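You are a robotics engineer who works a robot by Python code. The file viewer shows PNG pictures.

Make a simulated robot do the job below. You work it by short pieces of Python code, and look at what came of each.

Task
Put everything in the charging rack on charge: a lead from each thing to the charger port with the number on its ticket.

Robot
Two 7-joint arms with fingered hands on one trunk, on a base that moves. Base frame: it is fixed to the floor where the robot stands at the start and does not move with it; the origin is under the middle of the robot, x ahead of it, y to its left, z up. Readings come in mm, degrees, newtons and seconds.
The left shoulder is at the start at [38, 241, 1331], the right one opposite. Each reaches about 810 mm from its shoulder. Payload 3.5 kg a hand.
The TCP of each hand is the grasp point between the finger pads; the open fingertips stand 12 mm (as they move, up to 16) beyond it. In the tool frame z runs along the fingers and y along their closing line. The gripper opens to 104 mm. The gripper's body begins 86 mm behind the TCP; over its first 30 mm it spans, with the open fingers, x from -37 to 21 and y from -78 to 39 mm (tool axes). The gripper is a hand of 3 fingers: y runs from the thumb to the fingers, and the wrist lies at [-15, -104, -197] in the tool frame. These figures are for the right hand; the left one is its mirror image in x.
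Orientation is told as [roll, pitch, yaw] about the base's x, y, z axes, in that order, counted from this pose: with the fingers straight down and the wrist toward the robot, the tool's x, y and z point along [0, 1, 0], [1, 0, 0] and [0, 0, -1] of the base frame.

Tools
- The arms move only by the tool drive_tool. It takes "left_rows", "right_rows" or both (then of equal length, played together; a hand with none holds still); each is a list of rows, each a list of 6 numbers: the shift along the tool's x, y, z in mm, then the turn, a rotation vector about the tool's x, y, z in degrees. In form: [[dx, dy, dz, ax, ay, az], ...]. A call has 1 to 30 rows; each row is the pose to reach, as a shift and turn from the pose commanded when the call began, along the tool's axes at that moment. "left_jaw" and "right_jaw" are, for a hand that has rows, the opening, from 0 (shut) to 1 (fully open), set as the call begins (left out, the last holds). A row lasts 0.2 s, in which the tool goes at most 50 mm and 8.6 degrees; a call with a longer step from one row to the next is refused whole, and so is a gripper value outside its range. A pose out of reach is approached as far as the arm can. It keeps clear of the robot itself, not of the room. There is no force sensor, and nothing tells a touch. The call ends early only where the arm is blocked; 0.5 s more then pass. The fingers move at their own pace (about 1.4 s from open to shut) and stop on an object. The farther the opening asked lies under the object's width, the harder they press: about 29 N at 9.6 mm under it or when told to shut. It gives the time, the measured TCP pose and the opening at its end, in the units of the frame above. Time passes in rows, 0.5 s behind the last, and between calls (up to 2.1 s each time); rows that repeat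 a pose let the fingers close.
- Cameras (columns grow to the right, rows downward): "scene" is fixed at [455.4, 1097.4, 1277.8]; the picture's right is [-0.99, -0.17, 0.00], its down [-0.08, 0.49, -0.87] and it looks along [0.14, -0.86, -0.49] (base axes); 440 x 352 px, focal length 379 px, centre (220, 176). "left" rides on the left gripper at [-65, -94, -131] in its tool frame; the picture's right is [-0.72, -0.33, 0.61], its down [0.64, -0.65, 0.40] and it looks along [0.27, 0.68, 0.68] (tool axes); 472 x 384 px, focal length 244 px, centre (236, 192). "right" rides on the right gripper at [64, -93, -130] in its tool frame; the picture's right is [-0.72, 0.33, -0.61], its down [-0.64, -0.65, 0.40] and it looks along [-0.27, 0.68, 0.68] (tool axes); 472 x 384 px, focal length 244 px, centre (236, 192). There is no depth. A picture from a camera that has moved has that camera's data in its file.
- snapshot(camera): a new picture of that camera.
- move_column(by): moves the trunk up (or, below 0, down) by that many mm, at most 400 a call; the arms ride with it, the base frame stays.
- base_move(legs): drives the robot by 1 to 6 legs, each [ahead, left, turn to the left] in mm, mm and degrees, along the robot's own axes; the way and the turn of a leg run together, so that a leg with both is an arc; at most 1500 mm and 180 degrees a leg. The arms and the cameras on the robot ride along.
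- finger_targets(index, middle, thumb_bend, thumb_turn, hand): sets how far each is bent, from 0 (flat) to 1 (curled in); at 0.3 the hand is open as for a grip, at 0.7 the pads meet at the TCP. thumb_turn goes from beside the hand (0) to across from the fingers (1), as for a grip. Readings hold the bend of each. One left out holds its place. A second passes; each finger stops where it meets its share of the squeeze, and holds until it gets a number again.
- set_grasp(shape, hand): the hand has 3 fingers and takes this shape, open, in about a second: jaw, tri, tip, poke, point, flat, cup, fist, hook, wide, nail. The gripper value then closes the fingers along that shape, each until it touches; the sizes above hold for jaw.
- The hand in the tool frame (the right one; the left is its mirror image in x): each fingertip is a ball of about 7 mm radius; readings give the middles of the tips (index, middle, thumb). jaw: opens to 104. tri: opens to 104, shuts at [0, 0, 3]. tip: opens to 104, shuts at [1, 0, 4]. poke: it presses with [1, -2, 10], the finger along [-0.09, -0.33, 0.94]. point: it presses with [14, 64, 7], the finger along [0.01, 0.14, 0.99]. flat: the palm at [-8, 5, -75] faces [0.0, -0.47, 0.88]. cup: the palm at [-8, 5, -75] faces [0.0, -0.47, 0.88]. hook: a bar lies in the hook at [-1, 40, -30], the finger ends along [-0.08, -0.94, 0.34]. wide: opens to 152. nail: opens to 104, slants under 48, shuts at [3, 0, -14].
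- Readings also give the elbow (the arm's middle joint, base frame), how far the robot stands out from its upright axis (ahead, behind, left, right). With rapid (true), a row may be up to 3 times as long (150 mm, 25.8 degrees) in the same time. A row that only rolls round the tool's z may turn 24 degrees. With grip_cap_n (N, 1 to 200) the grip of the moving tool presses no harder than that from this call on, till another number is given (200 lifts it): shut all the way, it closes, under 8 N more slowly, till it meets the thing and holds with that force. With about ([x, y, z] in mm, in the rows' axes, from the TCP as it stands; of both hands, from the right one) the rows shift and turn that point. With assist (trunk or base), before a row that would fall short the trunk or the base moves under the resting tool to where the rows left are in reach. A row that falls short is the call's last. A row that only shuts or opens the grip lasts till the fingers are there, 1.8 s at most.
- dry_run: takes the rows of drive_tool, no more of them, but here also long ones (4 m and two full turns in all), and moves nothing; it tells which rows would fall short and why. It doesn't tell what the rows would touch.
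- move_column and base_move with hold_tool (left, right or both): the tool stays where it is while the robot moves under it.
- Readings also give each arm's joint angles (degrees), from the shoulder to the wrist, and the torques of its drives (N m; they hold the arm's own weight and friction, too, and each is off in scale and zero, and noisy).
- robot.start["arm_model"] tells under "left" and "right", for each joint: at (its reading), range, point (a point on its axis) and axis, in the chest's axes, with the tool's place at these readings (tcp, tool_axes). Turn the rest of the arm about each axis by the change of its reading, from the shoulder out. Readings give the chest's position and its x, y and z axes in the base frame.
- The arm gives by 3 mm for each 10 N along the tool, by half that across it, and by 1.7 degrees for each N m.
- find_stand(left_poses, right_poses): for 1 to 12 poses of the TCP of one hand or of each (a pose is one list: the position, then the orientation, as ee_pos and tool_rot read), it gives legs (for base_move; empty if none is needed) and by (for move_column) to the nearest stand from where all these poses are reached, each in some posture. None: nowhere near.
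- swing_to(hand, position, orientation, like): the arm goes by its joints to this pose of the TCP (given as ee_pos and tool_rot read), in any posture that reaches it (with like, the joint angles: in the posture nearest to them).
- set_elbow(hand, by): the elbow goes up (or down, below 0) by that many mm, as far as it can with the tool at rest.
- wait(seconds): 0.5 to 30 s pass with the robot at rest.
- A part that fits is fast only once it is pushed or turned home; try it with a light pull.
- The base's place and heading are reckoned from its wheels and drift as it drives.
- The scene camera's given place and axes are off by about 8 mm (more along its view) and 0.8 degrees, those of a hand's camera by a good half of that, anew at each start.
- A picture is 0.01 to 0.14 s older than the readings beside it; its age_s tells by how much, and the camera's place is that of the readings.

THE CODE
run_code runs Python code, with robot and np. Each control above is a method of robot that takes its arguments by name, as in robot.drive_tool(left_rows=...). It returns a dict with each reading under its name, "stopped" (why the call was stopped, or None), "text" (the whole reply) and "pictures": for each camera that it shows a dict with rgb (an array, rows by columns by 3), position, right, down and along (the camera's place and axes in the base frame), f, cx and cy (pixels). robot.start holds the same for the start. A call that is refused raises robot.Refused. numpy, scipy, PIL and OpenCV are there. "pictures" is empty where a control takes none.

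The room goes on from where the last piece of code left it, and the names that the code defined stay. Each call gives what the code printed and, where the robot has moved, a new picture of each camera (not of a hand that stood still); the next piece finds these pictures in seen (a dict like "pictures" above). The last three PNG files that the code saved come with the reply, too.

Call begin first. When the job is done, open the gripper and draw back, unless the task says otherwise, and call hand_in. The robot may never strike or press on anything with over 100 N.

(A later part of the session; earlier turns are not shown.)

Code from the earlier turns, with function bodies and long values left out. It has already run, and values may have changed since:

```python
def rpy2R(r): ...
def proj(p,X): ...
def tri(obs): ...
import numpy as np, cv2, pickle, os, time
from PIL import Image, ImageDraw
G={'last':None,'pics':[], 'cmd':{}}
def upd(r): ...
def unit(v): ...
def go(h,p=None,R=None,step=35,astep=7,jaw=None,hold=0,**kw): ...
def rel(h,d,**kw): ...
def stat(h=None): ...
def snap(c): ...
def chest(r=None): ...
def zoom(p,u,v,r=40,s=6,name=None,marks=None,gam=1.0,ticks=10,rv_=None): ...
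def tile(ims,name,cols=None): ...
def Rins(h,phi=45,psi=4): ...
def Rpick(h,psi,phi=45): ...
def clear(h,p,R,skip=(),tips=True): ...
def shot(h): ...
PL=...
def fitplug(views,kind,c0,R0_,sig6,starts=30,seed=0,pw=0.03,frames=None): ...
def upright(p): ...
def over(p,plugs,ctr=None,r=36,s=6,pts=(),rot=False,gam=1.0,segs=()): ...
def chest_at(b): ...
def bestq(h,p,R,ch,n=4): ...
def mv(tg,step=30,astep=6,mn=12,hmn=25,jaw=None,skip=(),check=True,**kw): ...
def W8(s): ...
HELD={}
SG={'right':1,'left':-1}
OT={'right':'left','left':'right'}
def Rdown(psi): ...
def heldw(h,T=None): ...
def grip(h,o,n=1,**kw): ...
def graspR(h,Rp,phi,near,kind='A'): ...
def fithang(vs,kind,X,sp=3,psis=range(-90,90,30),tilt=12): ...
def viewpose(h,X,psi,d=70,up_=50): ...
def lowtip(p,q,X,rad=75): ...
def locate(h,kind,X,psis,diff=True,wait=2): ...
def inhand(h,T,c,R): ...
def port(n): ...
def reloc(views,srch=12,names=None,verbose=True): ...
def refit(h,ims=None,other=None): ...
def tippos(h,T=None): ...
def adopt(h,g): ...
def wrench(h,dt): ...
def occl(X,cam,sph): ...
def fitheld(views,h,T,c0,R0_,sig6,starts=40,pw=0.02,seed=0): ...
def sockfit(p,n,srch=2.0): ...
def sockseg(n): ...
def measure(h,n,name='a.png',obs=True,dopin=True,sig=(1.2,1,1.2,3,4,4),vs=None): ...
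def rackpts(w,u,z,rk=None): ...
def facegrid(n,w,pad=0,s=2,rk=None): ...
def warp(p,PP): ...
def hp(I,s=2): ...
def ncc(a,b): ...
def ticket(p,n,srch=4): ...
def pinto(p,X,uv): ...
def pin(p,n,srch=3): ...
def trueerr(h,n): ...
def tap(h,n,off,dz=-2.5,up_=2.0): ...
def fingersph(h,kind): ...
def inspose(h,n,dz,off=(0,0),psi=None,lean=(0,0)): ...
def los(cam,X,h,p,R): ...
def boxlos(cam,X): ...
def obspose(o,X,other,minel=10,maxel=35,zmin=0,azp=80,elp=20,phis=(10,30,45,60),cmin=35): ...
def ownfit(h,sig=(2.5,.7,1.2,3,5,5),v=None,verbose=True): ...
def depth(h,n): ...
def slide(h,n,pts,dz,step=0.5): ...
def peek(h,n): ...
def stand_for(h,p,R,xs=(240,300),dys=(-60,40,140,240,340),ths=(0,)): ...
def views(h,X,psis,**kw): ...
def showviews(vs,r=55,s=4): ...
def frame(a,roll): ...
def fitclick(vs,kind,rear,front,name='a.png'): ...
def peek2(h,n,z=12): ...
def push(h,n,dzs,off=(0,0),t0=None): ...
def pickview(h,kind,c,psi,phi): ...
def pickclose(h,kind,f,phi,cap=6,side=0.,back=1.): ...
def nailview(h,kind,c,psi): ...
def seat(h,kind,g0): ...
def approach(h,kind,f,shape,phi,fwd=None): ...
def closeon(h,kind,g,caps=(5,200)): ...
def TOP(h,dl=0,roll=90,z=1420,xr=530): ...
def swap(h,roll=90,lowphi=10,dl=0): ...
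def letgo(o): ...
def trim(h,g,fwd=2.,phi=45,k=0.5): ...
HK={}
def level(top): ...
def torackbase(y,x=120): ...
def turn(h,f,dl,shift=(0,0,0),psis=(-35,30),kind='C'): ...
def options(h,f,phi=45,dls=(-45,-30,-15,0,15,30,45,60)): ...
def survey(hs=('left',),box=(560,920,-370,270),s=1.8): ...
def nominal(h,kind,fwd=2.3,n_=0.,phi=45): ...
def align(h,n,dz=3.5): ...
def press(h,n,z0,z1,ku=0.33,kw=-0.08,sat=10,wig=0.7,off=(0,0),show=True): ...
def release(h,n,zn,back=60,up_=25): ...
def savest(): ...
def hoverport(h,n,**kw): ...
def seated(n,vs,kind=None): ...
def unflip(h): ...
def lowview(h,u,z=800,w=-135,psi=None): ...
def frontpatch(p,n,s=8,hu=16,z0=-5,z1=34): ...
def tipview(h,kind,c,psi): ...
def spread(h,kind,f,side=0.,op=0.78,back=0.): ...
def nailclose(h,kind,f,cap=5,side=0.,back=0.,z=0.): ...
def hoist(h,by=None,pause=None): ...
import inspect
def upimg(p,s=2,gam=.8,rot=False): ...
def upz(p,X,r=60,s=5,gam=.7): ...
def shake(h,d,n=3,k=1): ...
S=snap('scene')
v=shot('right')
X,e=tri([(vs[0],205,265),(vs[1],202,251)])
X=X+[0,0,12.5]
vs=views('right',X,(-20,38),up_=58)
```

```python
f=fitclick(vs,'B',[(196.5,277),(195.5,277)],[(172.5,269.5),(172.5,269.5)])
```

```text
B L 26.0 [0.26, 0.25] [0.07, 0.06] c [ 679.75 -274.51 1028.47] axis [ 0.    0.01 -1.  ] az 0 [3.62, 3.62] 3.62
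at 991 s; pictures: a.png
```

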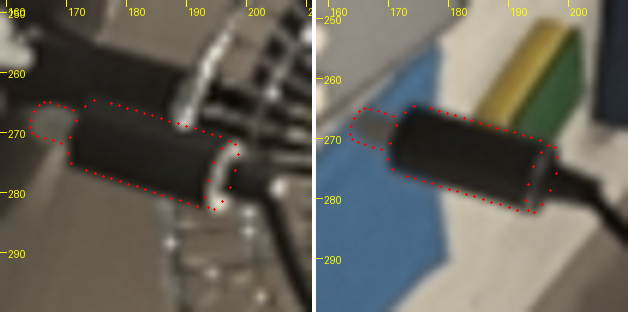

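```python
R=graspR('right',f[1],60,Rins('right',60,0),'B');print(bestq('right',f[0],R,chest()))
for n in ('d5','d4','d2'):
    P=port(n)+[0,0,25];ch=chest_at((120,P[1],0));ch=(ch[0]+[0,0,60],ch[1]);print(n,[bestq('right',P,Rins('right',ph,5),ch) for ph in (45,60)],clear('right',P,Rins('right',60,5),tips=False))
g,I=approach('right','B',f,'tri',60,fwd=4.5);print(G['last']['right_fingertips']);I.save('a.png')
```

```text
(42, array([ 81,  19, -74, 100,  60, -59, -20]))
d5 [(46, array([ 74,  23, -99,  82,  38, -18, -20])), (42, array([  80,   19, -100,   73,  -93,   25,  126]))] (-22.0, 'loop8', 0)
d4 [(32, array([  89,   20, -106,   75, -109,   15,  140])), (38, array([ 86,  15, -95,  61, -77,  35, 112]))] (29.9, 'back', 0)
d2 [(41, array([  88,   18, -105,   69,  -96,   15,  126])), (34, array([  89,   11, -102,   54,  117,  -33,  -78]))] (17.0, 'loop8', 0)
pred {'fwd': 4.2, 'y': -0.6, 'n': 0.4, 'phi': 60.1, 'skew': 0.0, 'roll': -0.0} 
seen {'fwd': 4.4, 'y': -0.6, 'n': 1.3, 'phi': 60.2, 'skew': -0.6, 'roll': -0.0} 4.64
[[8.6, 20.8, 4.1], [-9.4, 21.3, 4.2], [0.4, -21.5, 2.5]]
at 999 s; pictures: scene, right, a.png
```

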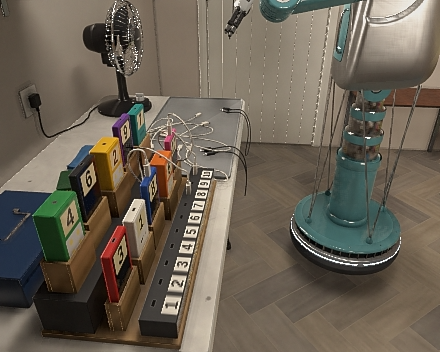

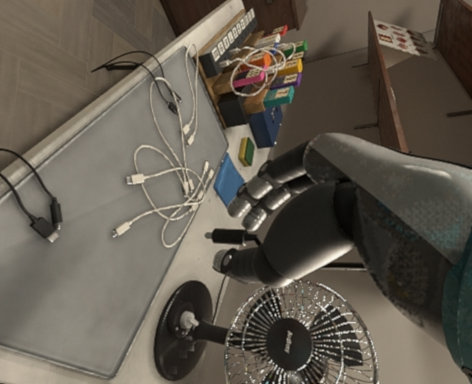

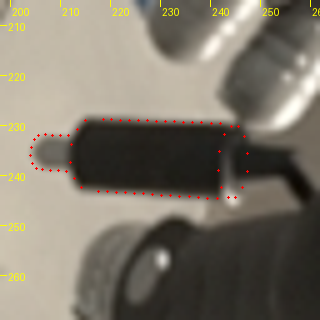

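```python
T=G['cmd']['right'];HELD['right']=('B',T[1].T@(g[0]-T[0]),T[1].T@g[1]);ims=[]
for cap in (4,12,25):
    grip('right',0.0,grip_cap_n=cap);W8(.5);print(cap,G['last']['right_opening'],G['last']['right_fingertips'])
    v=ownfit('right',(1.5,1,1,2,3,3));ims.append(over(v,[heldw('right',v['T'])],r=32,s=6,gam=.7))
W8(8);print(G['last']['right_opening'],G['last']['right_fingertips']);v=ownfit('right',(1.5,1,1,2,3,3));ims.append(over(v,[heldw('right',v['T'])],r=32,s=6,gam=.7))
tile(ims,'a.png')
```

```text
4 7.5 [[8.3, 11.1, 3.9], [-9.3, 10.7, 3.1], [0.2, -9.5, 3.5]]
right {'fwd': 3.3, 'y': 1.6, 'n': 0.3, 'phi': 70.0, 'skew': -3.7, 'roll': -0.4} 2.91
12 4.7 [[9.3, 10.6, 4.2], [-10.2, 9.6, 3.0], [0.2, -8.1, 2.9]]
right {'fwd': 3.2, 'y': 2.0, 'n': 0.5, 'phi': 74.2, 'skew': -3.1, 'roll': -0.6} 3.19
25 3.1 [[9.3, 10.6, 4.2], [-9.6, 8.0, 2.5], [1.5, -7.3, 2.3]]
right {'fwd': 3.2, 'y': 3.1, 'n': -0.3, 'phi': 80.2, 'skew': -5.2, 'roll': -1.1} 2.9
1.2 [[9.2, 6.2, 3.3], [-9.1, 3.5, 0.5], [0.9, 3.2, -1.6]]
right {'fwd': 0.7, 'y': 3.2, 'n': 0.3, 'phi': 84.8, 'skew': -10.7, 'roll': -1.7} 1.17
at 1011 s; pictures: scene, right, a.png
```

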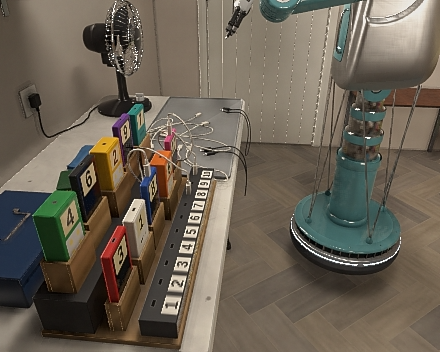

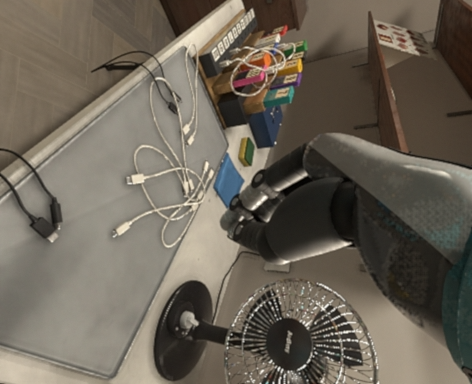

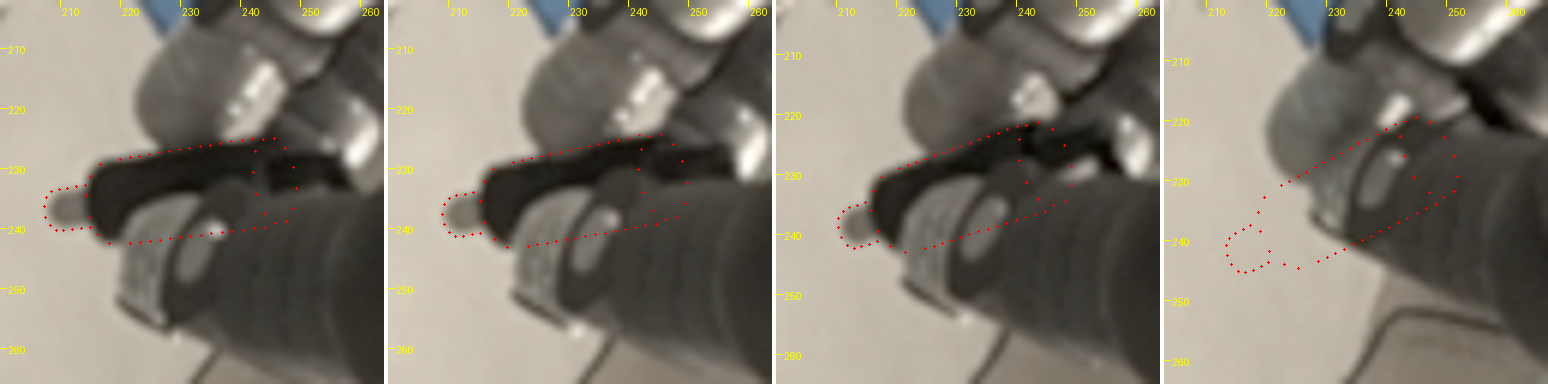

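```python
grip('right',0.45,grip_cap_n=200);W8(1);v=shot('right');HELD.pop('right',None)
p,R=G['cmd']['right'];mv({'right':(p-60*unit(R[:,2]*[1,1,0])+[0,0,20],R)},step=8);W8(1);v2=shot('right')
tile([upimg(v,1),upimg(v2,1)],'a.png');print(G['last']['left_fingertips'])
```

```text
[[-3.8, 10.0, -13.8], [8.5, -2.2, -59.5], [-3.3, -13.3, -15.3]]
at 1017 s; pictures: scene, right, a.png
```

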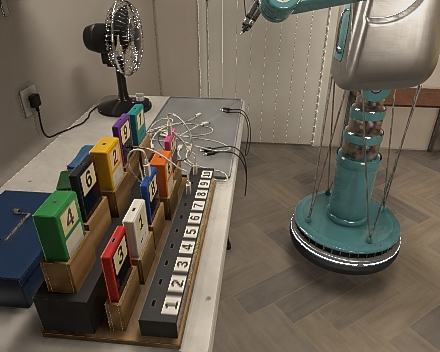

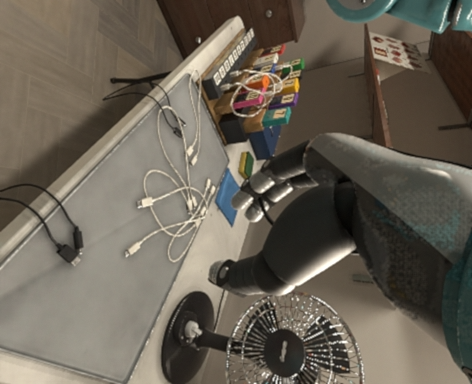

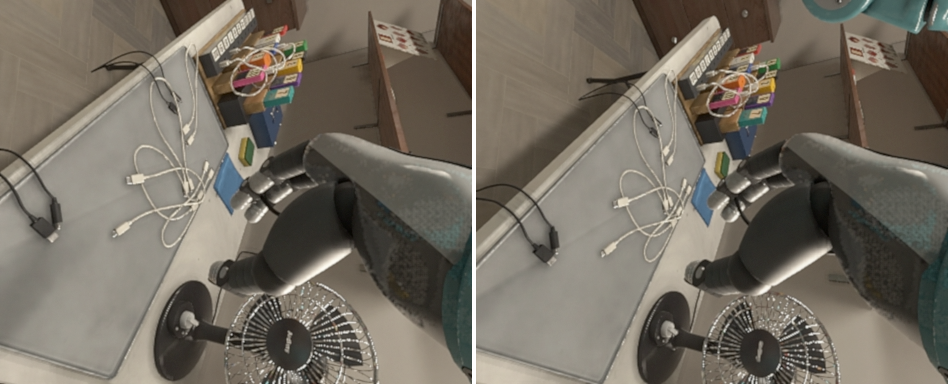

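```python
S=snap('scene');tile([zoom(v2,262,205,40,7,gam=.6),zoom(S,248,25,25,11,gam=.7)],'a.png');print(G['last']['right_fingertips'],[k for k in G['last']]);stat()
```

```text
[[8.0, 31.7, 4.1], [-8.1, 30.1, 3.1], [0.4, -30.5, 2.5]] ['stopped', 'text', 'time', 'left_ee_pos', 'left_tool_rot', 'left_opening', 'left_shape', 'left_bend', 'left_fingertips', 'left_joint angles', 'left_joint torques', 'left_elbow', 'right_ee_pos', 'right_tool_rot', 'right_opening', 'right_shape', 'right_bend', 'right_fingertips', 'right_joint angles', 'right_joint torques', 'right_elbow', 'trunk travel left (down, up)', 'robot x, y, heading', 'stands out', 'chest position', 'chest axes', 'arm_model', "right joints allow a turn about the tool's z of", 'taken', "left joints allow a turn about the tool's z of", 'right hand out of reach, approached as far as the arm can']
left [ 691.2 -293.1 1420.1] [-90.1  -0.1   0.2] open 7.0 err [0.3  1.5  0.23] [-0.08 -0.02  0.1 ] q [ 80.  24. -24. 103.  68. -60.  97.]
right [ 619.  -275.7 1055.7] [-30.1  -0.7  90.1] open 47.3 err [ 0.04 -0.28 -0.04] [-0.01  0.1   0.05] q [ 78.  19. -69. 114.  55. -70. -11.]
base [161.0, -324.8, -0.2] chest [201.6, -328.2, 1224.3] [0.9936, -0.0046, -0.1133] out [583.0, 240.0, 424.0, 378.0] t 1016.7
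at 1017 s; pictures: a.png
```

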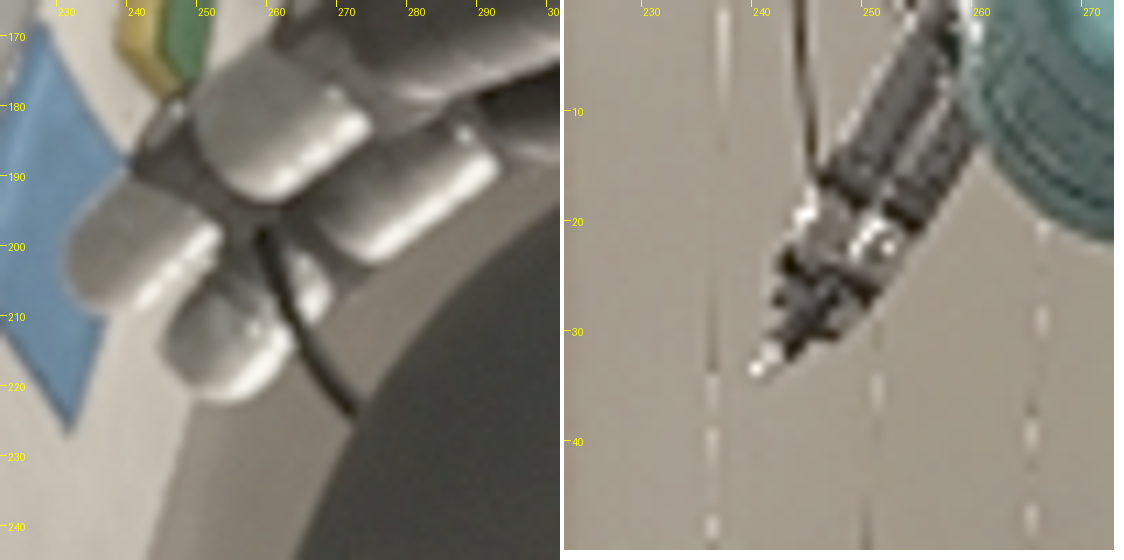

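```python
print(G['last']['right_bend'])
rel('right',[40,-15,-10],step=8)
upd(robot.finger_targets(index=0.75,middle=0.25,thumb_bend=0.3,hand='right'));W8(1);v=shot('right');print(G['last']['right_fingertips'])
upimg(v,2,gam=.65).save('a.png')
```

```text
[0.52, 0.52, 0.51, 1.0]
[[6.5, 20.6, 4.8], [-11.5, 68.1, 2.0], [-4.9, -59.2, 0.9]]
at 1020 s; pictures: scene, right, a.png
```

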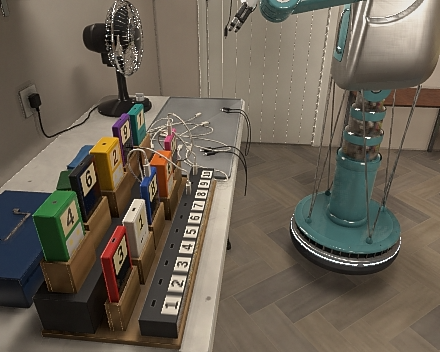

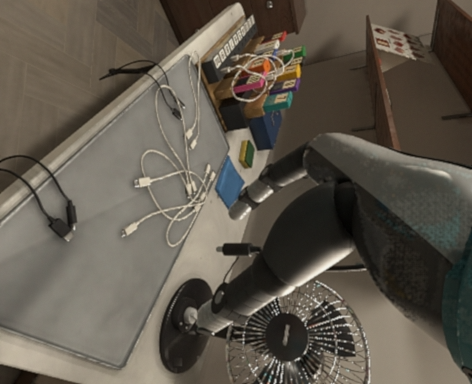

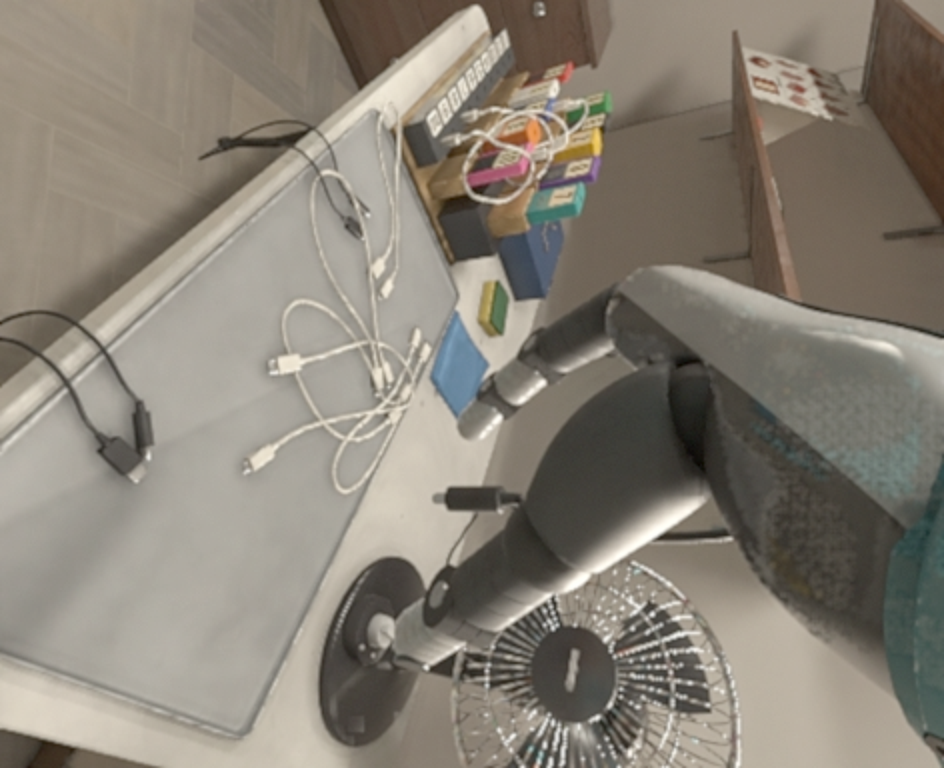

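```python
rel('right',[-50,0,15],step=10);upd(robot.set_grasp(shape='tip',hand='right'));grip('right',0.06,grip_cap_n=200);W8(3)
vs=views('right',f[0],(38,-8),up_=58)
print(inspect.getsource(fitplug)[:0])
f1=fitplug(vs,'B',f[0],f[1],[5,4,4,0,2,2],60,pw=0.01);print(f1[0],f1[1][:,0],f1[2])
for W_,L_ in ((11,25),(10,25),(10,24),(10.5,24),(9.5,24),(10,23)):
    PL['_']=dict(PL['B'],W=W_,T=W_,L=L_);q=fitplug(vs,'_',f1[0],f1[1],[1,1,1,0,1,1],10,pw=0.01);print(W_,L_,q[0],q[2])
tile([over(p,[('B',f1[0],f1[1])],r=26,s=8) for p in vs],'a.png')
```

```text
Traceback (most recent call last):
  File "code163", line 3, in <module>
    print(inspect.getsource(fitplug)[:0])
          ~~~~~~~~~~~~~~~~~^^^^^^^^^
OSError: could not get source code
at 1037 s; pictures: scene, right
```

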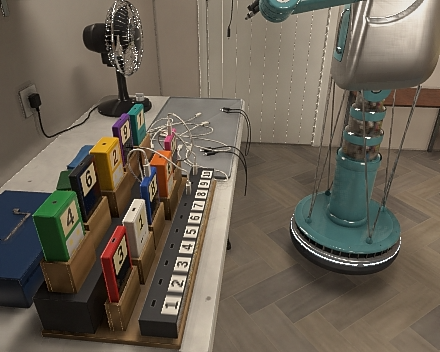

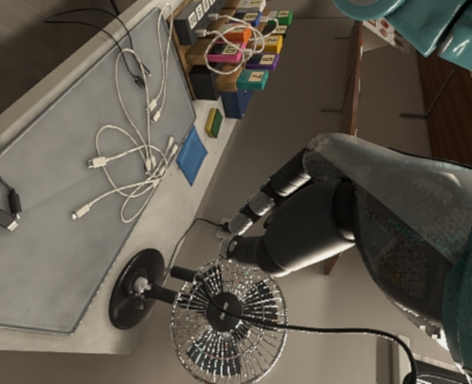

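```python
f1=fitplug(vs,'B',f[0],f[1],[5,4,4,0,2,2],60,pw=0.01);print(f1[0],f1[1][:,0],f1[2])
for W_,L_ in ((11,25),(10,25),(10,24),(10.5,24),(9.5,24),(10,23)):
    PL['_']=dict(PL['B'],W=W_,T=W_,L=L_);q=fitplug(vs,'_',f1[0],f1[1],[1,1,1,0,1,1],10,pw=0.01);print(W_,L_,q[0],q[2])
tile([over(p,[('B',f1[0],f1[1])],r=26,s=8) for p in vs],'a.png')
```

```text
[ 684.65 -272.21 1027.48] [ 0.01 -0.   -1.  ] 3.75
11 25 [ 684.7  -272.16 1027.45] 3.77
10 25 [ 684.55 -272.28 1027.31] 3.77
10 24 [ 684.55 -272.31 1027.23] 3.78
10.5 24 [ 684.69 -272.14 1027.08] 3.81
9.5 24 [ 684.41 -272.47 1027.29] 3.67
10 23 [ 684.63 -272.18 1027.07] 3.67
at 1037 s; pictures: a.png
```

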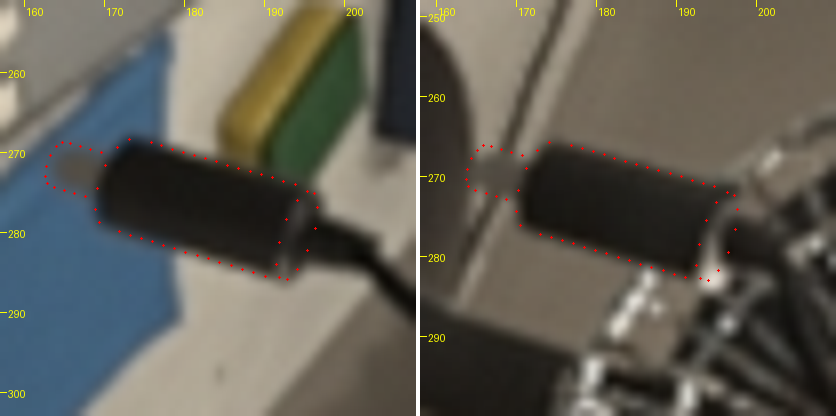

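```python
PL['B'].update(W=10.5,T=10.5,L=24.6,tl=8.5);HK['right']='B'
g,I=approach('right','B',f1,'tip',45);print(G['last']['right_fingertips']);ims=[I]
gm=((g[0]+f1[0])/2,f1[1]);trim('right',gm)
T=G['cmd']['right'];HELD['right']=('B',T[1].T@(gm[0]-T[0]),T[1].T@gm[1])
for cap in (4,12):
    grip('right',0.0,grip_cap_n=cap);W8(.5);print(cap,G['last']['right_opening'],G['last']['right_fingertips'][0::2])
    v=ownfit('right',(1.5,.7,1,2,3,3));ims.append(over(v,[heldw('right',v['T'])],r=32,s=5,gam=.7))
W8(8);print(G['last']['right_opening'],G['last']['right_fingertips'][0::2]);v=ownfit('right',(1.5,.7,1,2,3,3));ims.append(over(v,[heldw('right',v['T'])],r=32,s=5,gam=.7))
tile(ims,'a.png')
```

```text
pred {'fwd': 1.6, 'y': -0.5, 'n': 0.2, 'phi': 45.0, 'skew': -0.1, 'roll': -0.0} 
seen {'fwd': 0.7, 'y': 0.0, 'n': 0.2, 'phi': 45.4, 'skew': -1.0, 'roll': -0.0} 3.48
[[-0.5, 20.6, 4.9], [-9.3, -3.1, -46.6], [0.0, -21.7, 3.1]]
4 4.3 [[0.0, 9.2, 4.6], [-0.3, -13.3, 2.7]]
right {'fwd': 2.2, 'y': -1.0, 'n': 0.2, 'phi': 45.2, 'skew': -4.1, 'roll': -0.0} 2.4
12 3.0 [[0.3, 8.0, 5.1], [-0.2, -11.5, 1.9]]
right {'fwd': 2.5, 'y': -1.0, 'n': -0.0, 'phi': 43.2, 'skew': -6.0, 'roll': 0.1} 2.61
3.0 [[0.3, 8.0, 5.1], [1.5, -12.2, 2.4]]
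right {'fwd': 2.5, 'y': -1.0, 'n': -0.5, 'phi': 43.4, 'skew': -6.8, 'roll': 0.1} 2.59
at 1053 s; pictures: scene, right, a.png
```

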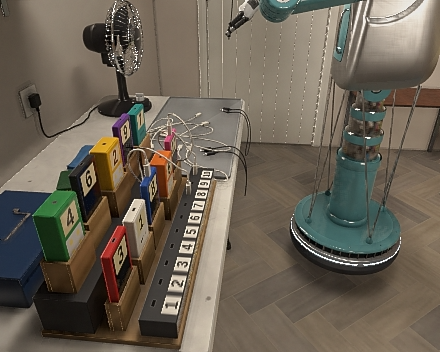

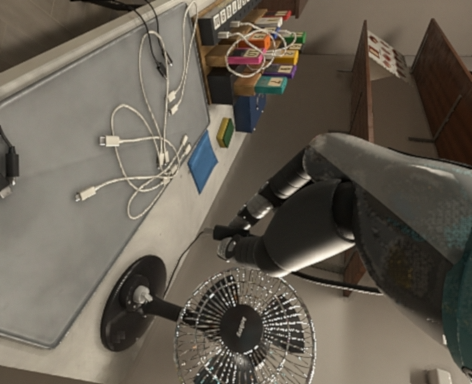

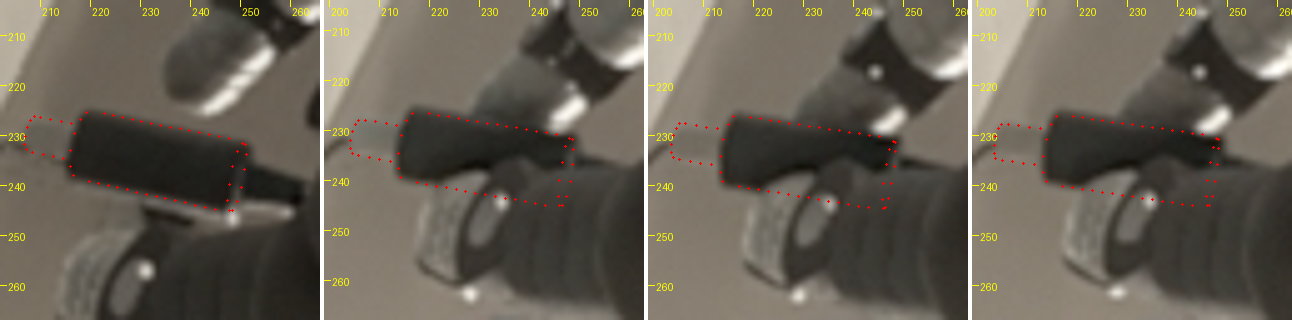

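```python
ims=[]
grip('right',0.0,grip_cap_n=22)
for w in (1,7,12):
    W8(w);print(G['last']['right_opening'],G['last']['right_fingertips'][0::2]);v=ownfit('right',(1.5,.7,1,2,3,3));ims.append(over(v,[heldw('right',v['T'])],r=32,s=5,gam=.7))
tile(ims,'a.png')
```

```text
1.0 [[1.2, 7.6, 5.4], [0.6, -12.9, 3.0]]
right {'fwd': 3.1, 'y': -1.3, 'n': -0.4, 'phi': 41.7, 'skew': -7.8, 'roll': 0.3} 2.57
1.0 [[1.2, 7.6, 5.4], [0.6, -12.9, 3.0]]
right {'fwd': 3.1, 'y': -1.4, 'n': -0.4, 'phi': 41.0, 'skew': -8.3, 'roll': 0.4} 2.54
1.7 [[1.1, 7.6, 4.4], [-0.6, -12.0, 2.8]]
right {'fwd': 3.4, 'y': -0.8, 'n': -0.9, 'phi': 38.6, 'skew': -6.6, 'roll': 0.7} 2.4
at 1073 s; pictures: scene, a.png
```

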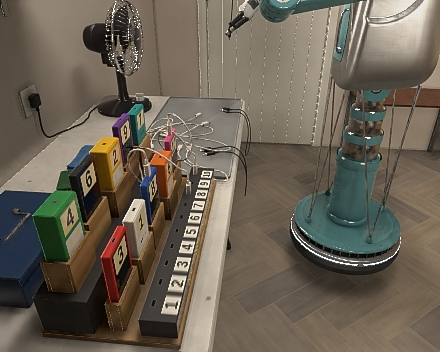

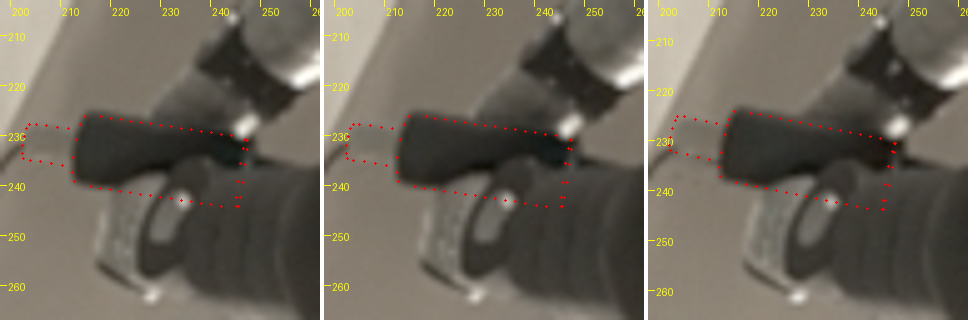

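```python
ims=[]
grip('right',0.0,grip_cap_n=12)
def chk(h,r=32):
    v=ownfit(h,(1.5,.7,1,2,3,3));print(G['last'][h+'_fingertips'][0::2]);return over(v,[heldw(h,v['T'])],r=r,s=5,gam=.7)
ims.append(chk('right'))
go('right',[690,-292,935],step=6);ims.append(chk('right'));print(G['last']['left_fingertips'][0::2])
W8(10);ims.append(chk('right'))
tile(ims,'a.png');upimg(shot('right'),2,rot=True).save('b.png')
```

```text
right {'fwd': 3.5, 'y': -0.6, 'n': -1.6, 'phi': 38.3, 'skew': -8.0, 'roll': 0.8} 2.42
[[2.4, 3.6, 3.2], [0.0, -10.7, 1.6]]
right {'fwd': 5.4, 'y': -0.7, 'n': -1.9, 'phi': 37.5, 'skew': -7.0, 'roll': 0.9} 0.82
[[1.9, 2.8, 4.0], [-5.6, -3.6, 2.2]]
[[-4.1, 8.5, -15.1], [-3.7, -13.1, -14.9]]
right {'fwd': 6.3, 'y': -0.5, 'n': -2.2, 'phi': 36.1, 'skew': -6.6, 'roll': 1.1} 0.85
[[2.2, 2.7, 4.0], [-3.8, -5.4, 3.9]]
at 1091 s; pictures: scene, right, a.png, b.png
```

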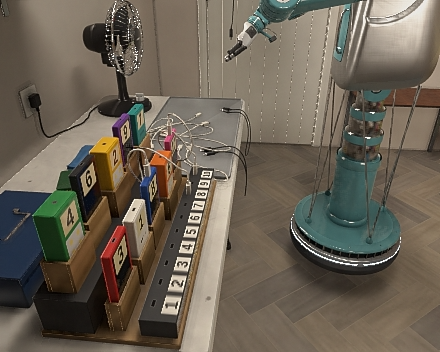

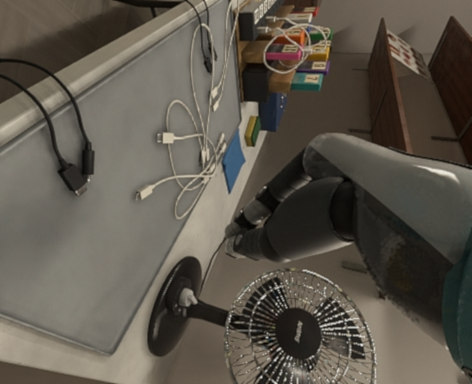

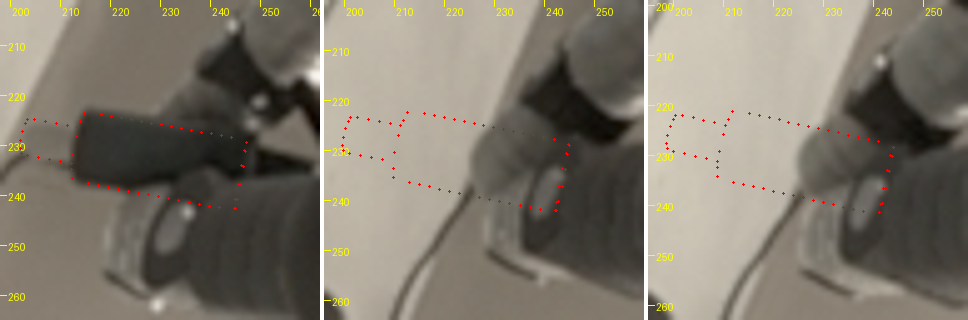

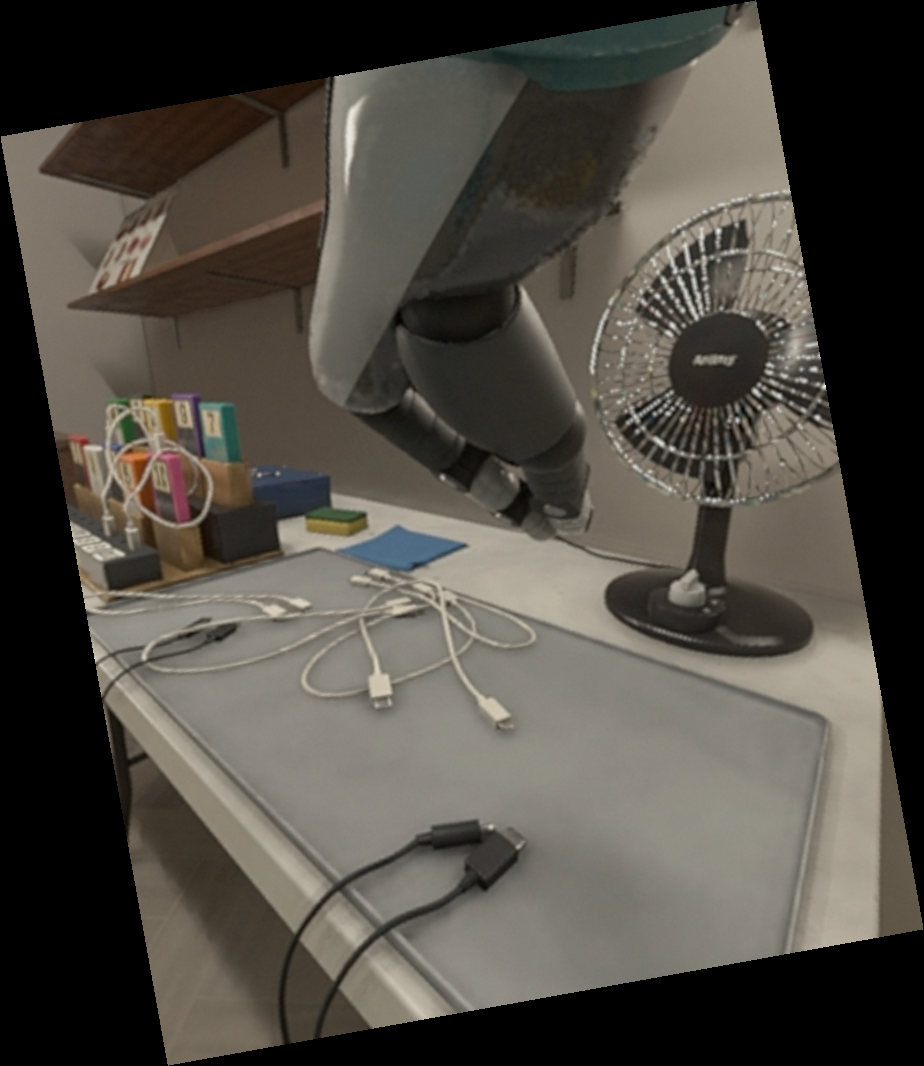

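```python
HELD.pop('right',None);grip('right',0.2,grip_cap_n=200);rel('right',[-70,0,0],step=10);grip('right',0.06);rel('right',[0,0,110]);W8(2)
vs=views('right',f1[0]-[0,0,10],(38,-8),up_=58);showviews(vs,r=70,s=4)
upz(shot('left'),G['cmd']['left'][0],40,6).save('b.png')
```

```text
at 1107 s; pictures: scene, right, a.png, b.png
```

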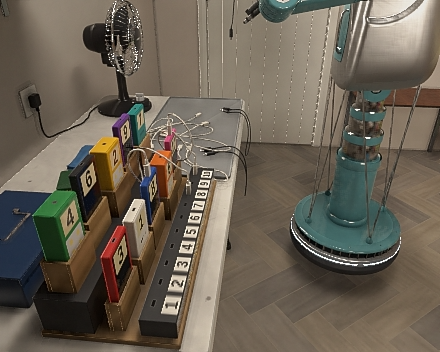

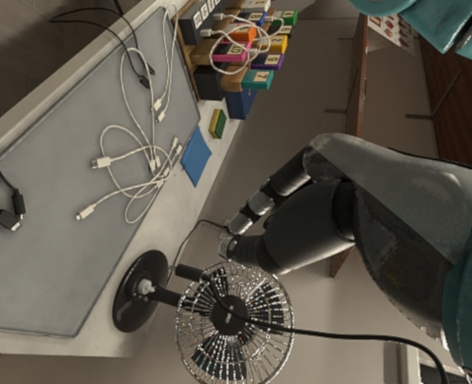

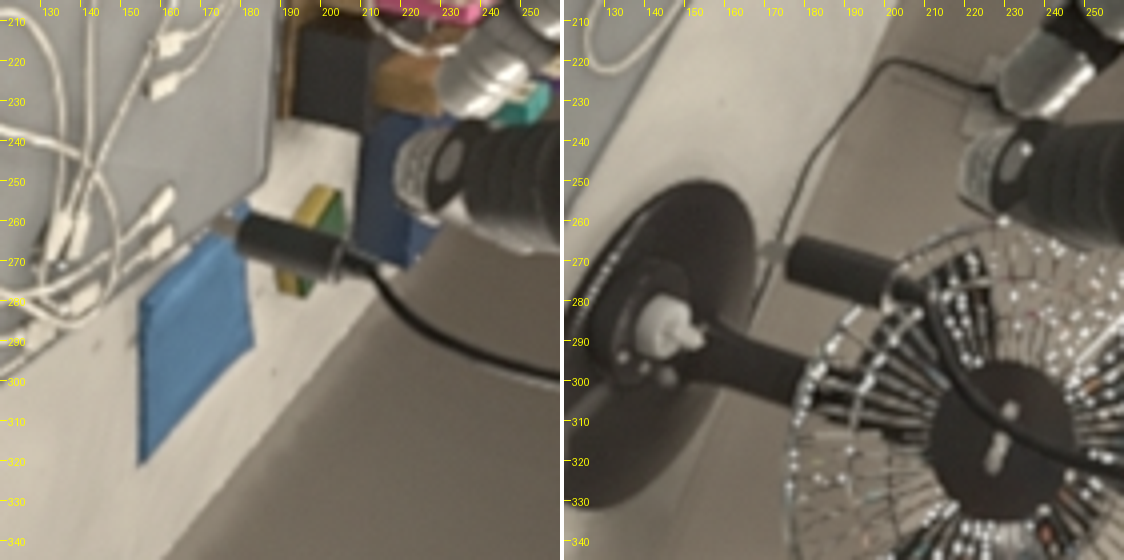

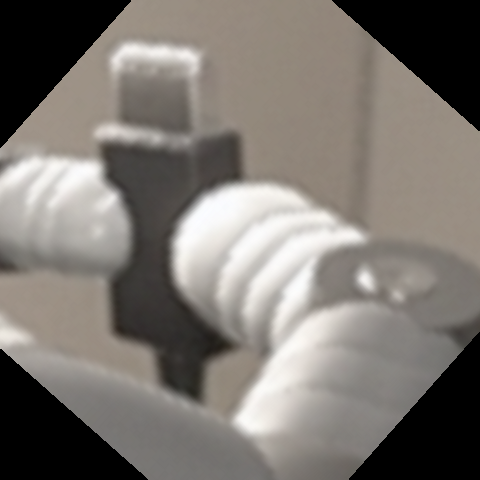

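```python
f=fitclick(vs,'B',[(204,269),(201.5,276.5)],[(181,262.5),(177.5,269)],name=None)
def nailapp(h,f,phi,fwd=2.,zc=-12.,near=None):
    R=graspR(h,f[1],phi,Rins(h,phi,0) if near is None else near,'B');p=f[0]-fwd*f[1][:,0]-R@np.array([SG[h]*3.,-.5,zc])
    n=unit(R[:,2]-f[1][:,0]*(f[1][:,0]@R[:,2]));mv({h:(p-65*n,R)})
    if G['last'][h+'_shape']!='nail': upd(robot.set_grasp(shape='nail',hand=h))
    grip(h,0.25,grip_cap_n=200);mv({h:(p,R)},step=8);W8(1);a=shot(h)
    g=fitplug([a],'B',f[0],f[1],[1.5,1.2,1.2,0,1.5,1.5],20);T=a['T'];print('pred',T[1].T@(f[0]-T[0]),'seen',T[1].T@(g[0]-T[0]),g[2],G['last'][h+'_fingertips'][0::2])
    return g,over(a,[('B',g[0],g[1])],r=32,s=5,gam=.7)
print([bestq('right',f[0],Rins('right',ph,0),chest()) for ph in (0,15,30)])
g,I=nailapp('right',f,0);I.save('a.png')
```

```text
B L 25.3 [0.73, 0.75] [0.48, 0.5] c [ 675.24 -271.21 1026.74] axis [-0.05 -0.03 -1.  ] az 0 [3.46, 3.46] 3.48
[(31, array([ 34,  14, -61, 113, -27, -38, -36])), (28, array([ 48,  17, -67, 116,  -7, -54, -29])), (29, array([ 61,  18, -70, 115,  14, -61, -22]))]
pred [  5.02  -0.55 -11.91] seen [  3.99  -0.28 -12.67] 3.22 [[1.8, 19.5, -13.9], [2.0, -21.3, -14.5]]
at 1115 s; pictures: scene, right, a.png
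```

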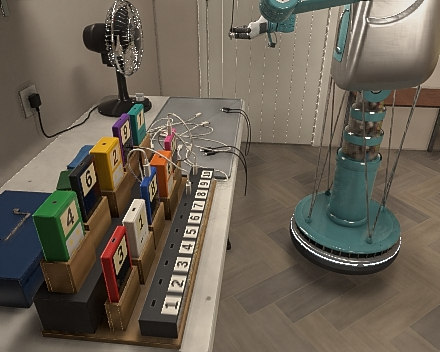

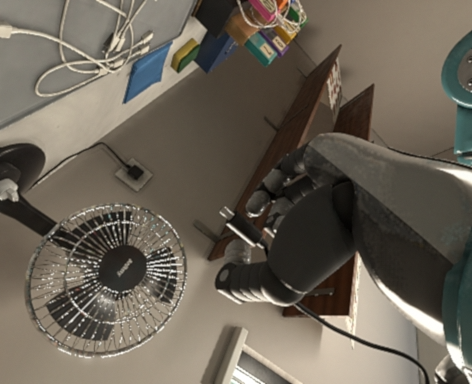

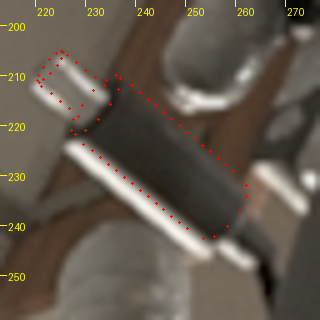

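```python
def tchk(h,gp,r=30):
    a=shot(h);T=a['T'];c,R=T[0]+T[1]@gp[0],T[1]@gp[1];g=fitplug([a],'B',c,R,[1.,.8,1.2,0,4,4],20)
    gp=(T[1].T@(g[0]-T[0]),T[1].T@g[1]);print('t',G['last']['time'],gp[0].round(1),gp[1][:,0].round(2),g[2],G['last'][h+'_fingertips'][0::2]);return gp,over(a,[('B',g[0],g[1])],r=r,s=5,gam=.7)
T=G['cmd']['right'];gp=(np.array([4.3,-.5,-12.3]),T[1].T@f[1]);ims=[]
grip('right',0.0,grip_cap_n=5);W8(.5);gp,I=tchk('right',gp);ims.append(I)
grip('right',0.0,grip_cap_n=12);W8(.5);gp,I=tchk('right',gp);ims.append(I)
for k in range(3):
    rel('right',[0,0,-20],step=1.5);rel('right',[0,0,20],step=1.5);gp,I=tchk('right',gp);ims.append(I)
tile(ims,'a.png')
```

```text
t 1117.6 [  3.9  -0.9 -12.1] [1.   0.05 0.07] 2.5 [[3.8, 8.7, -13.5], [2.6, -13.1, -15.4]]
t 1118.8 [  3.4  -2.3 -10.3] [0.99 0.02 0.11] 2.51 [[3.4, 8.3, -13.9], [2.0, -12.2, -15.7]]
t 1125.0 [  3.3  -2.3 -10.4] [0.99 0.02 0.12] 2.69 [[3.4, 8.3, -13.9], [2.0, -12.2, -15.7]]
t 1131.2 [ 4.3 -2.1 -9.9] [0.99 0.06 0.11] 2.59 [[4.8, 8.2, -13.3], [3.8, -12.9, -15.0]]
t 1137.4 [  4.2  -2.3 -10.3] [0.99 0.13 0.1 ] 2.42 [[4.1, 8.3, -14.3], [3.8, -12.9, -15.0]]
at 1137 s; pictures: scene, right, a.png
```

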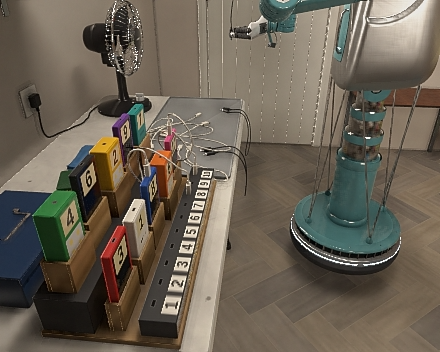

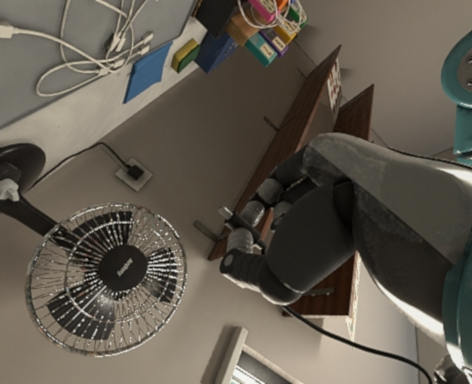

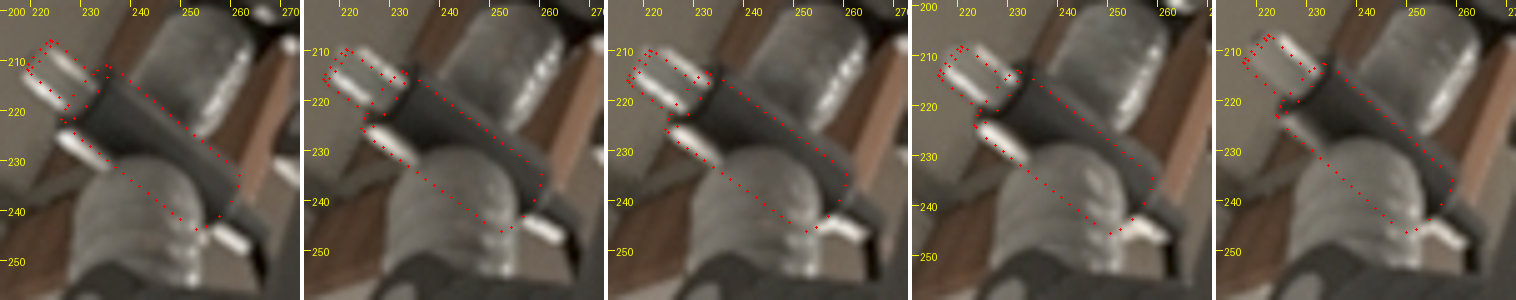

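```python
ims=[]
go('right',[700,-292,985],step=4);gp,I=tchk('right',gp);ims.append(I)
go('right',[700,-292,940],step=3);gp,I=tchk('right',gp);ims.append(I);print(G['last']['left_fingertips'][0::2])
for k in range(2):
    rel('right',[0,0,20],step=1.);rel('right',[0,0,-20],step=1.);gp,I=tchk('right',gp);ims.append(I)
tile(ims,'a.png');zoom(snap('scene'),235,50,50,8,'b.png')
```

```text
t 1140.7 [  4.2  -1.8 -11.4] [0.98 0.16 0.07] 2.41 [[4.1, 8.3, -14.3], [3.8, -12.9, -15.0]]
t 1144.4 [  3.5  -2.2 -11.4] [0.99 0.09 0.09] 2.22 [[4.1, 8.3, -14.3], [1.8, -13.0, -15.0]]
[[-3.3, 9.5, -13.5], [-3.8, -12.3, -15.1]]
t 1153.0 [  3.5  -2.  -11.2] [0.99 0.09 0.1 ] 2.41 [[4.1, 8.3, -14.3], [3.7, -12.7, -14.5]]
t 1161.6 [  2.9  -2.3 -10.3] [0.98 0.16 0.14] 2.18 [[4.1, 8.3, -14.3], [3.7, -12.7, -14.5]]
at 1162 s; pictures: scene, right, a.png, b.png
```

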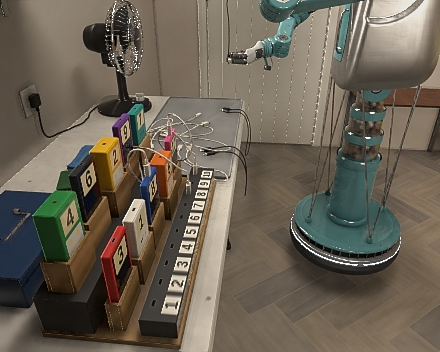

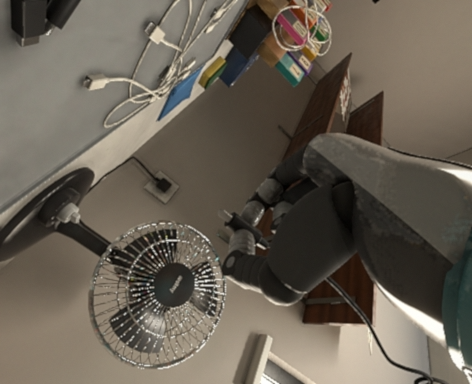

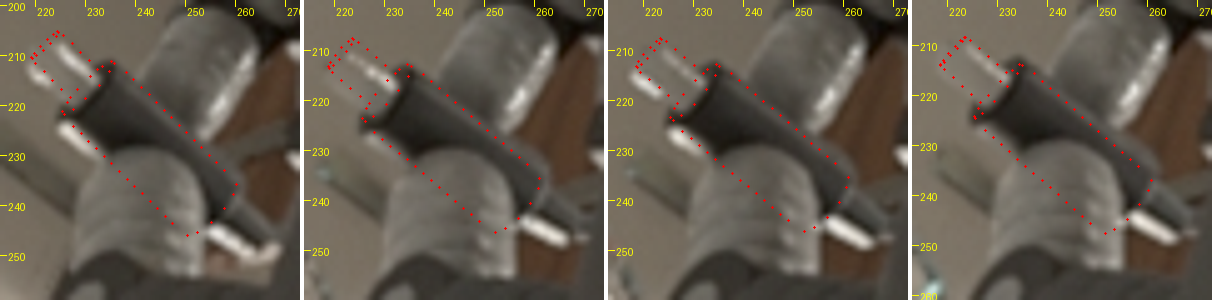

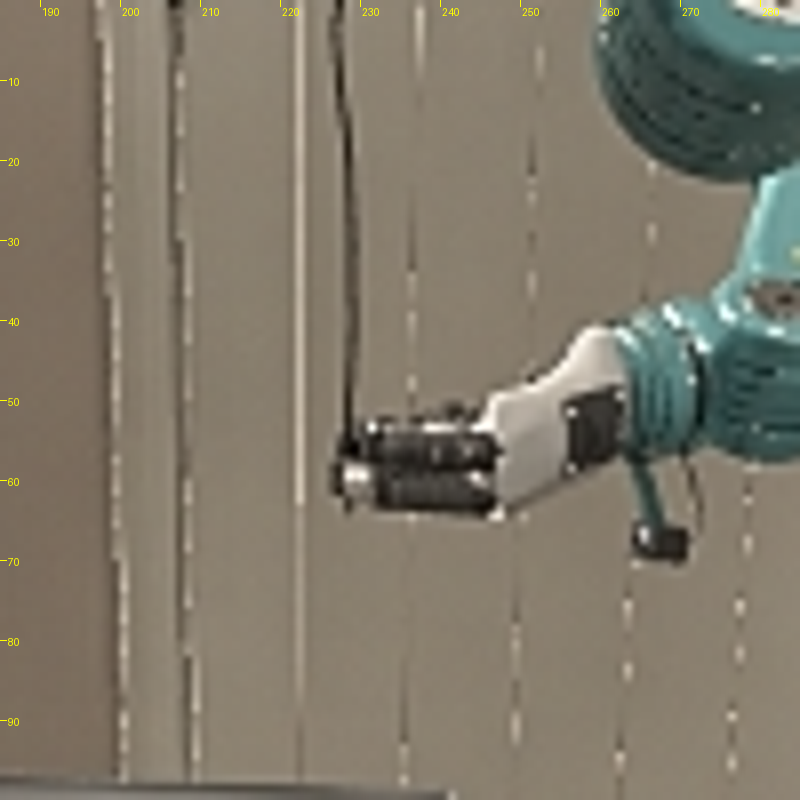

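```python
src='''
def swap(h,roll=90,lowphi=10,dl=0,zl=915):
    o=OT[h];s=SG[h];T=TOP(h,dl,roll);c=T[0];Y=np.array([0,1.,0]);Z=np.array([0,0,1.]);c0=c*[1,1,0]
    up_=[(c0-s*90*Y+970*Z,Rins(h,35,0)),(c0-s*140*Y+1060*Z,Rpick(h,s*150,45)),(c0-s*150*Y+1190*Z,Rpick(h,s*100,45)),(c0-s*80*Y+1330*Z,rpy2R([s*85,0,dl])),T]
    dn=[(c0+s*110*Y+1390*Z,None),(c0+s*190*Y+1310*Z,rpy2R([-s*80,0,0])),(c0+s*200*Y+1170*Z,Rpick(o,-s*100,45)),(c0+s*140*Y+1020*Z,Rpick(o,-s*155,45)),(c0+s*15*Y+[-10,0,zl],Rins(o,lowphi,0))]
    mv({h:up_,o:dn},step=22)
def upimg(p,s=2,gam=.8,rot=False):
    a=np.asarray(p['rgb']).astype(np.uint8);a=(255*(a/255.)**gam).astype(np.uint8);I=Image.fromarray(a).resize((a.shape[1]*s,a.shape[0]*s),Image.BICUBIC)
    return I.rotate(-upright(p),Image.BICUBIC,expand=True) if rot else I
def upz(p,X,r=60,s=5,gam=.7):
    u,v=proj(p,X) if len(X)==3 else X
    return zoom(p,u,v,r,s,gam=gam,ticks=0).rotate(-upright(p),Image.BICUBIC)
def nailapp(h,f,phi=0,fwd=2.,zc=-12.,near=None):
    R=graspR(h,f[1],phi,Rins(h,phi,0) if near is None else near,'B');p=f[0]-fwd*f[1][:,0]-R@np.array([SG[h]*3.,-.5,zc])
    n=unit(R[:,2]-f[1][:,0]*(f[1][:,0]@R[:,2]));mv({h:(p-65*n,R)})
    if G['last'][h+'_shape']!='nail': upd(robot.set_grasp(shape='nail',hand=h))
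    grip(h,0.25,grip_cap_n=200);mv({h:(p,R)},step=8);W8(1);a=shot(h)
    g=fitplug([a],'B',f[0],f[1],[1.5,1.2,1.2,0,1.5,1.5],20);T=a['T'];print('pred',T[1].T@(f[0]-T[0]),'seen',T[1].T@(g[0]-T[0]),g[2],G['last'][h+'_fingertips'][0::2])
    return g,over(a,[('B',g[0],g[1])],r=32,s=5,gam=.7)
def fingersph(h,kind):
    s=SG[h];w=PL[kind]['W']/2;L=[];sh=G['last'][h+'_shape'];xs=[9,-8.5] if sh=='tri' else [1.]
    if sh=='nail':
        for t in range(0,24,3): L.append([s*3.5,-2+w+5.3+.95*t,-14.2-.25*t,7.3]);L.append([s*3.,-2-w-5.7-.97*t,-15+.1*t,7.8+t*.05])
        for t in np.linspace(0,1,10): L.append([s*2,-w-32-t*6,-16-t*45,10+t*7])
        return np.array(L)
    for x in xs:
        for t in range(0,50,4): L.append([s*x,w+4.5+.45*t,3.3-.89*t,7.6+t*.04])
    for t in range(0,24,3): L.append([s*.3,-w-6-.66*t,2.8-.75*t,8.8+t*.06])
    for t in np.linspace(0,1,10): L.append([0,-w-21-t*14,-14-t*45,11+t*6])
    return np.array(L)
def chk(h,r=30,sig=(1.2,.7,1,2,3,3)):
    v=shot(h);k,c,R=heldw(h,v['T']);g=fitheld([v],h,v['T'],c,R,sig);T=v['T'];HELD[h]=(k,T[1].T@(g[0]-T[0]),T[1].T@g[1])
    print(h,k,HELD[h][1].round(1),HELD[h][2][:,0].round(2),g[2],G['last'][h+'_fingertips'][0::2]);return over(v,[heldw(h,T)],r=r,s=5,gam=.7)
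'''
open('/workdir/lib28.py','w').write(src);exec(src)
open('/workdir/notes.txt','a').write('\nBarrel: only nail shape phi=0 (5N then 12N) is stable; tip creeps out, tri squeezes through.\n')
HELD['right']=('B',gp[0],gp[1]);ims=[chk('right')]
swap('right',90,10,zl=945);ims.append(chk('right'));print(G['last']['left_fingertips'][0::2])
letgo('left');W8(5);ims.append(chk('right'));tile(ims,'b.png')
vs=views('left',TOP('right')[0]-[0,0,490],(35,-30),up_=55);showviews(vs,r=70,s=4)
```

```text
right B [ 2.  -1.9 -9.8] [0.96 0.19 0.19] 2.27 [[4.1, 8.3, -14.3], [3.7, -12.7, -14.5]]
right B [ 4.1 -2.5 -7.5] [0.96 0.17 0.2 ] 2.9 [[5.2, 6.9, -14.7], [3.4, -12.4, -15.3]]
[[-3.8, 10.4, -14.0], [-2.1, -13.1, -16.5]]
right B [ 5.3 -2.  -7.4] [0.96 0.21 0.17] 3.11 [[5.2, 6.9, -14.7], [3.7, -12.9, -14.5]]
at 1197 s; pictures: scene, right, left, b.png, a.png
```

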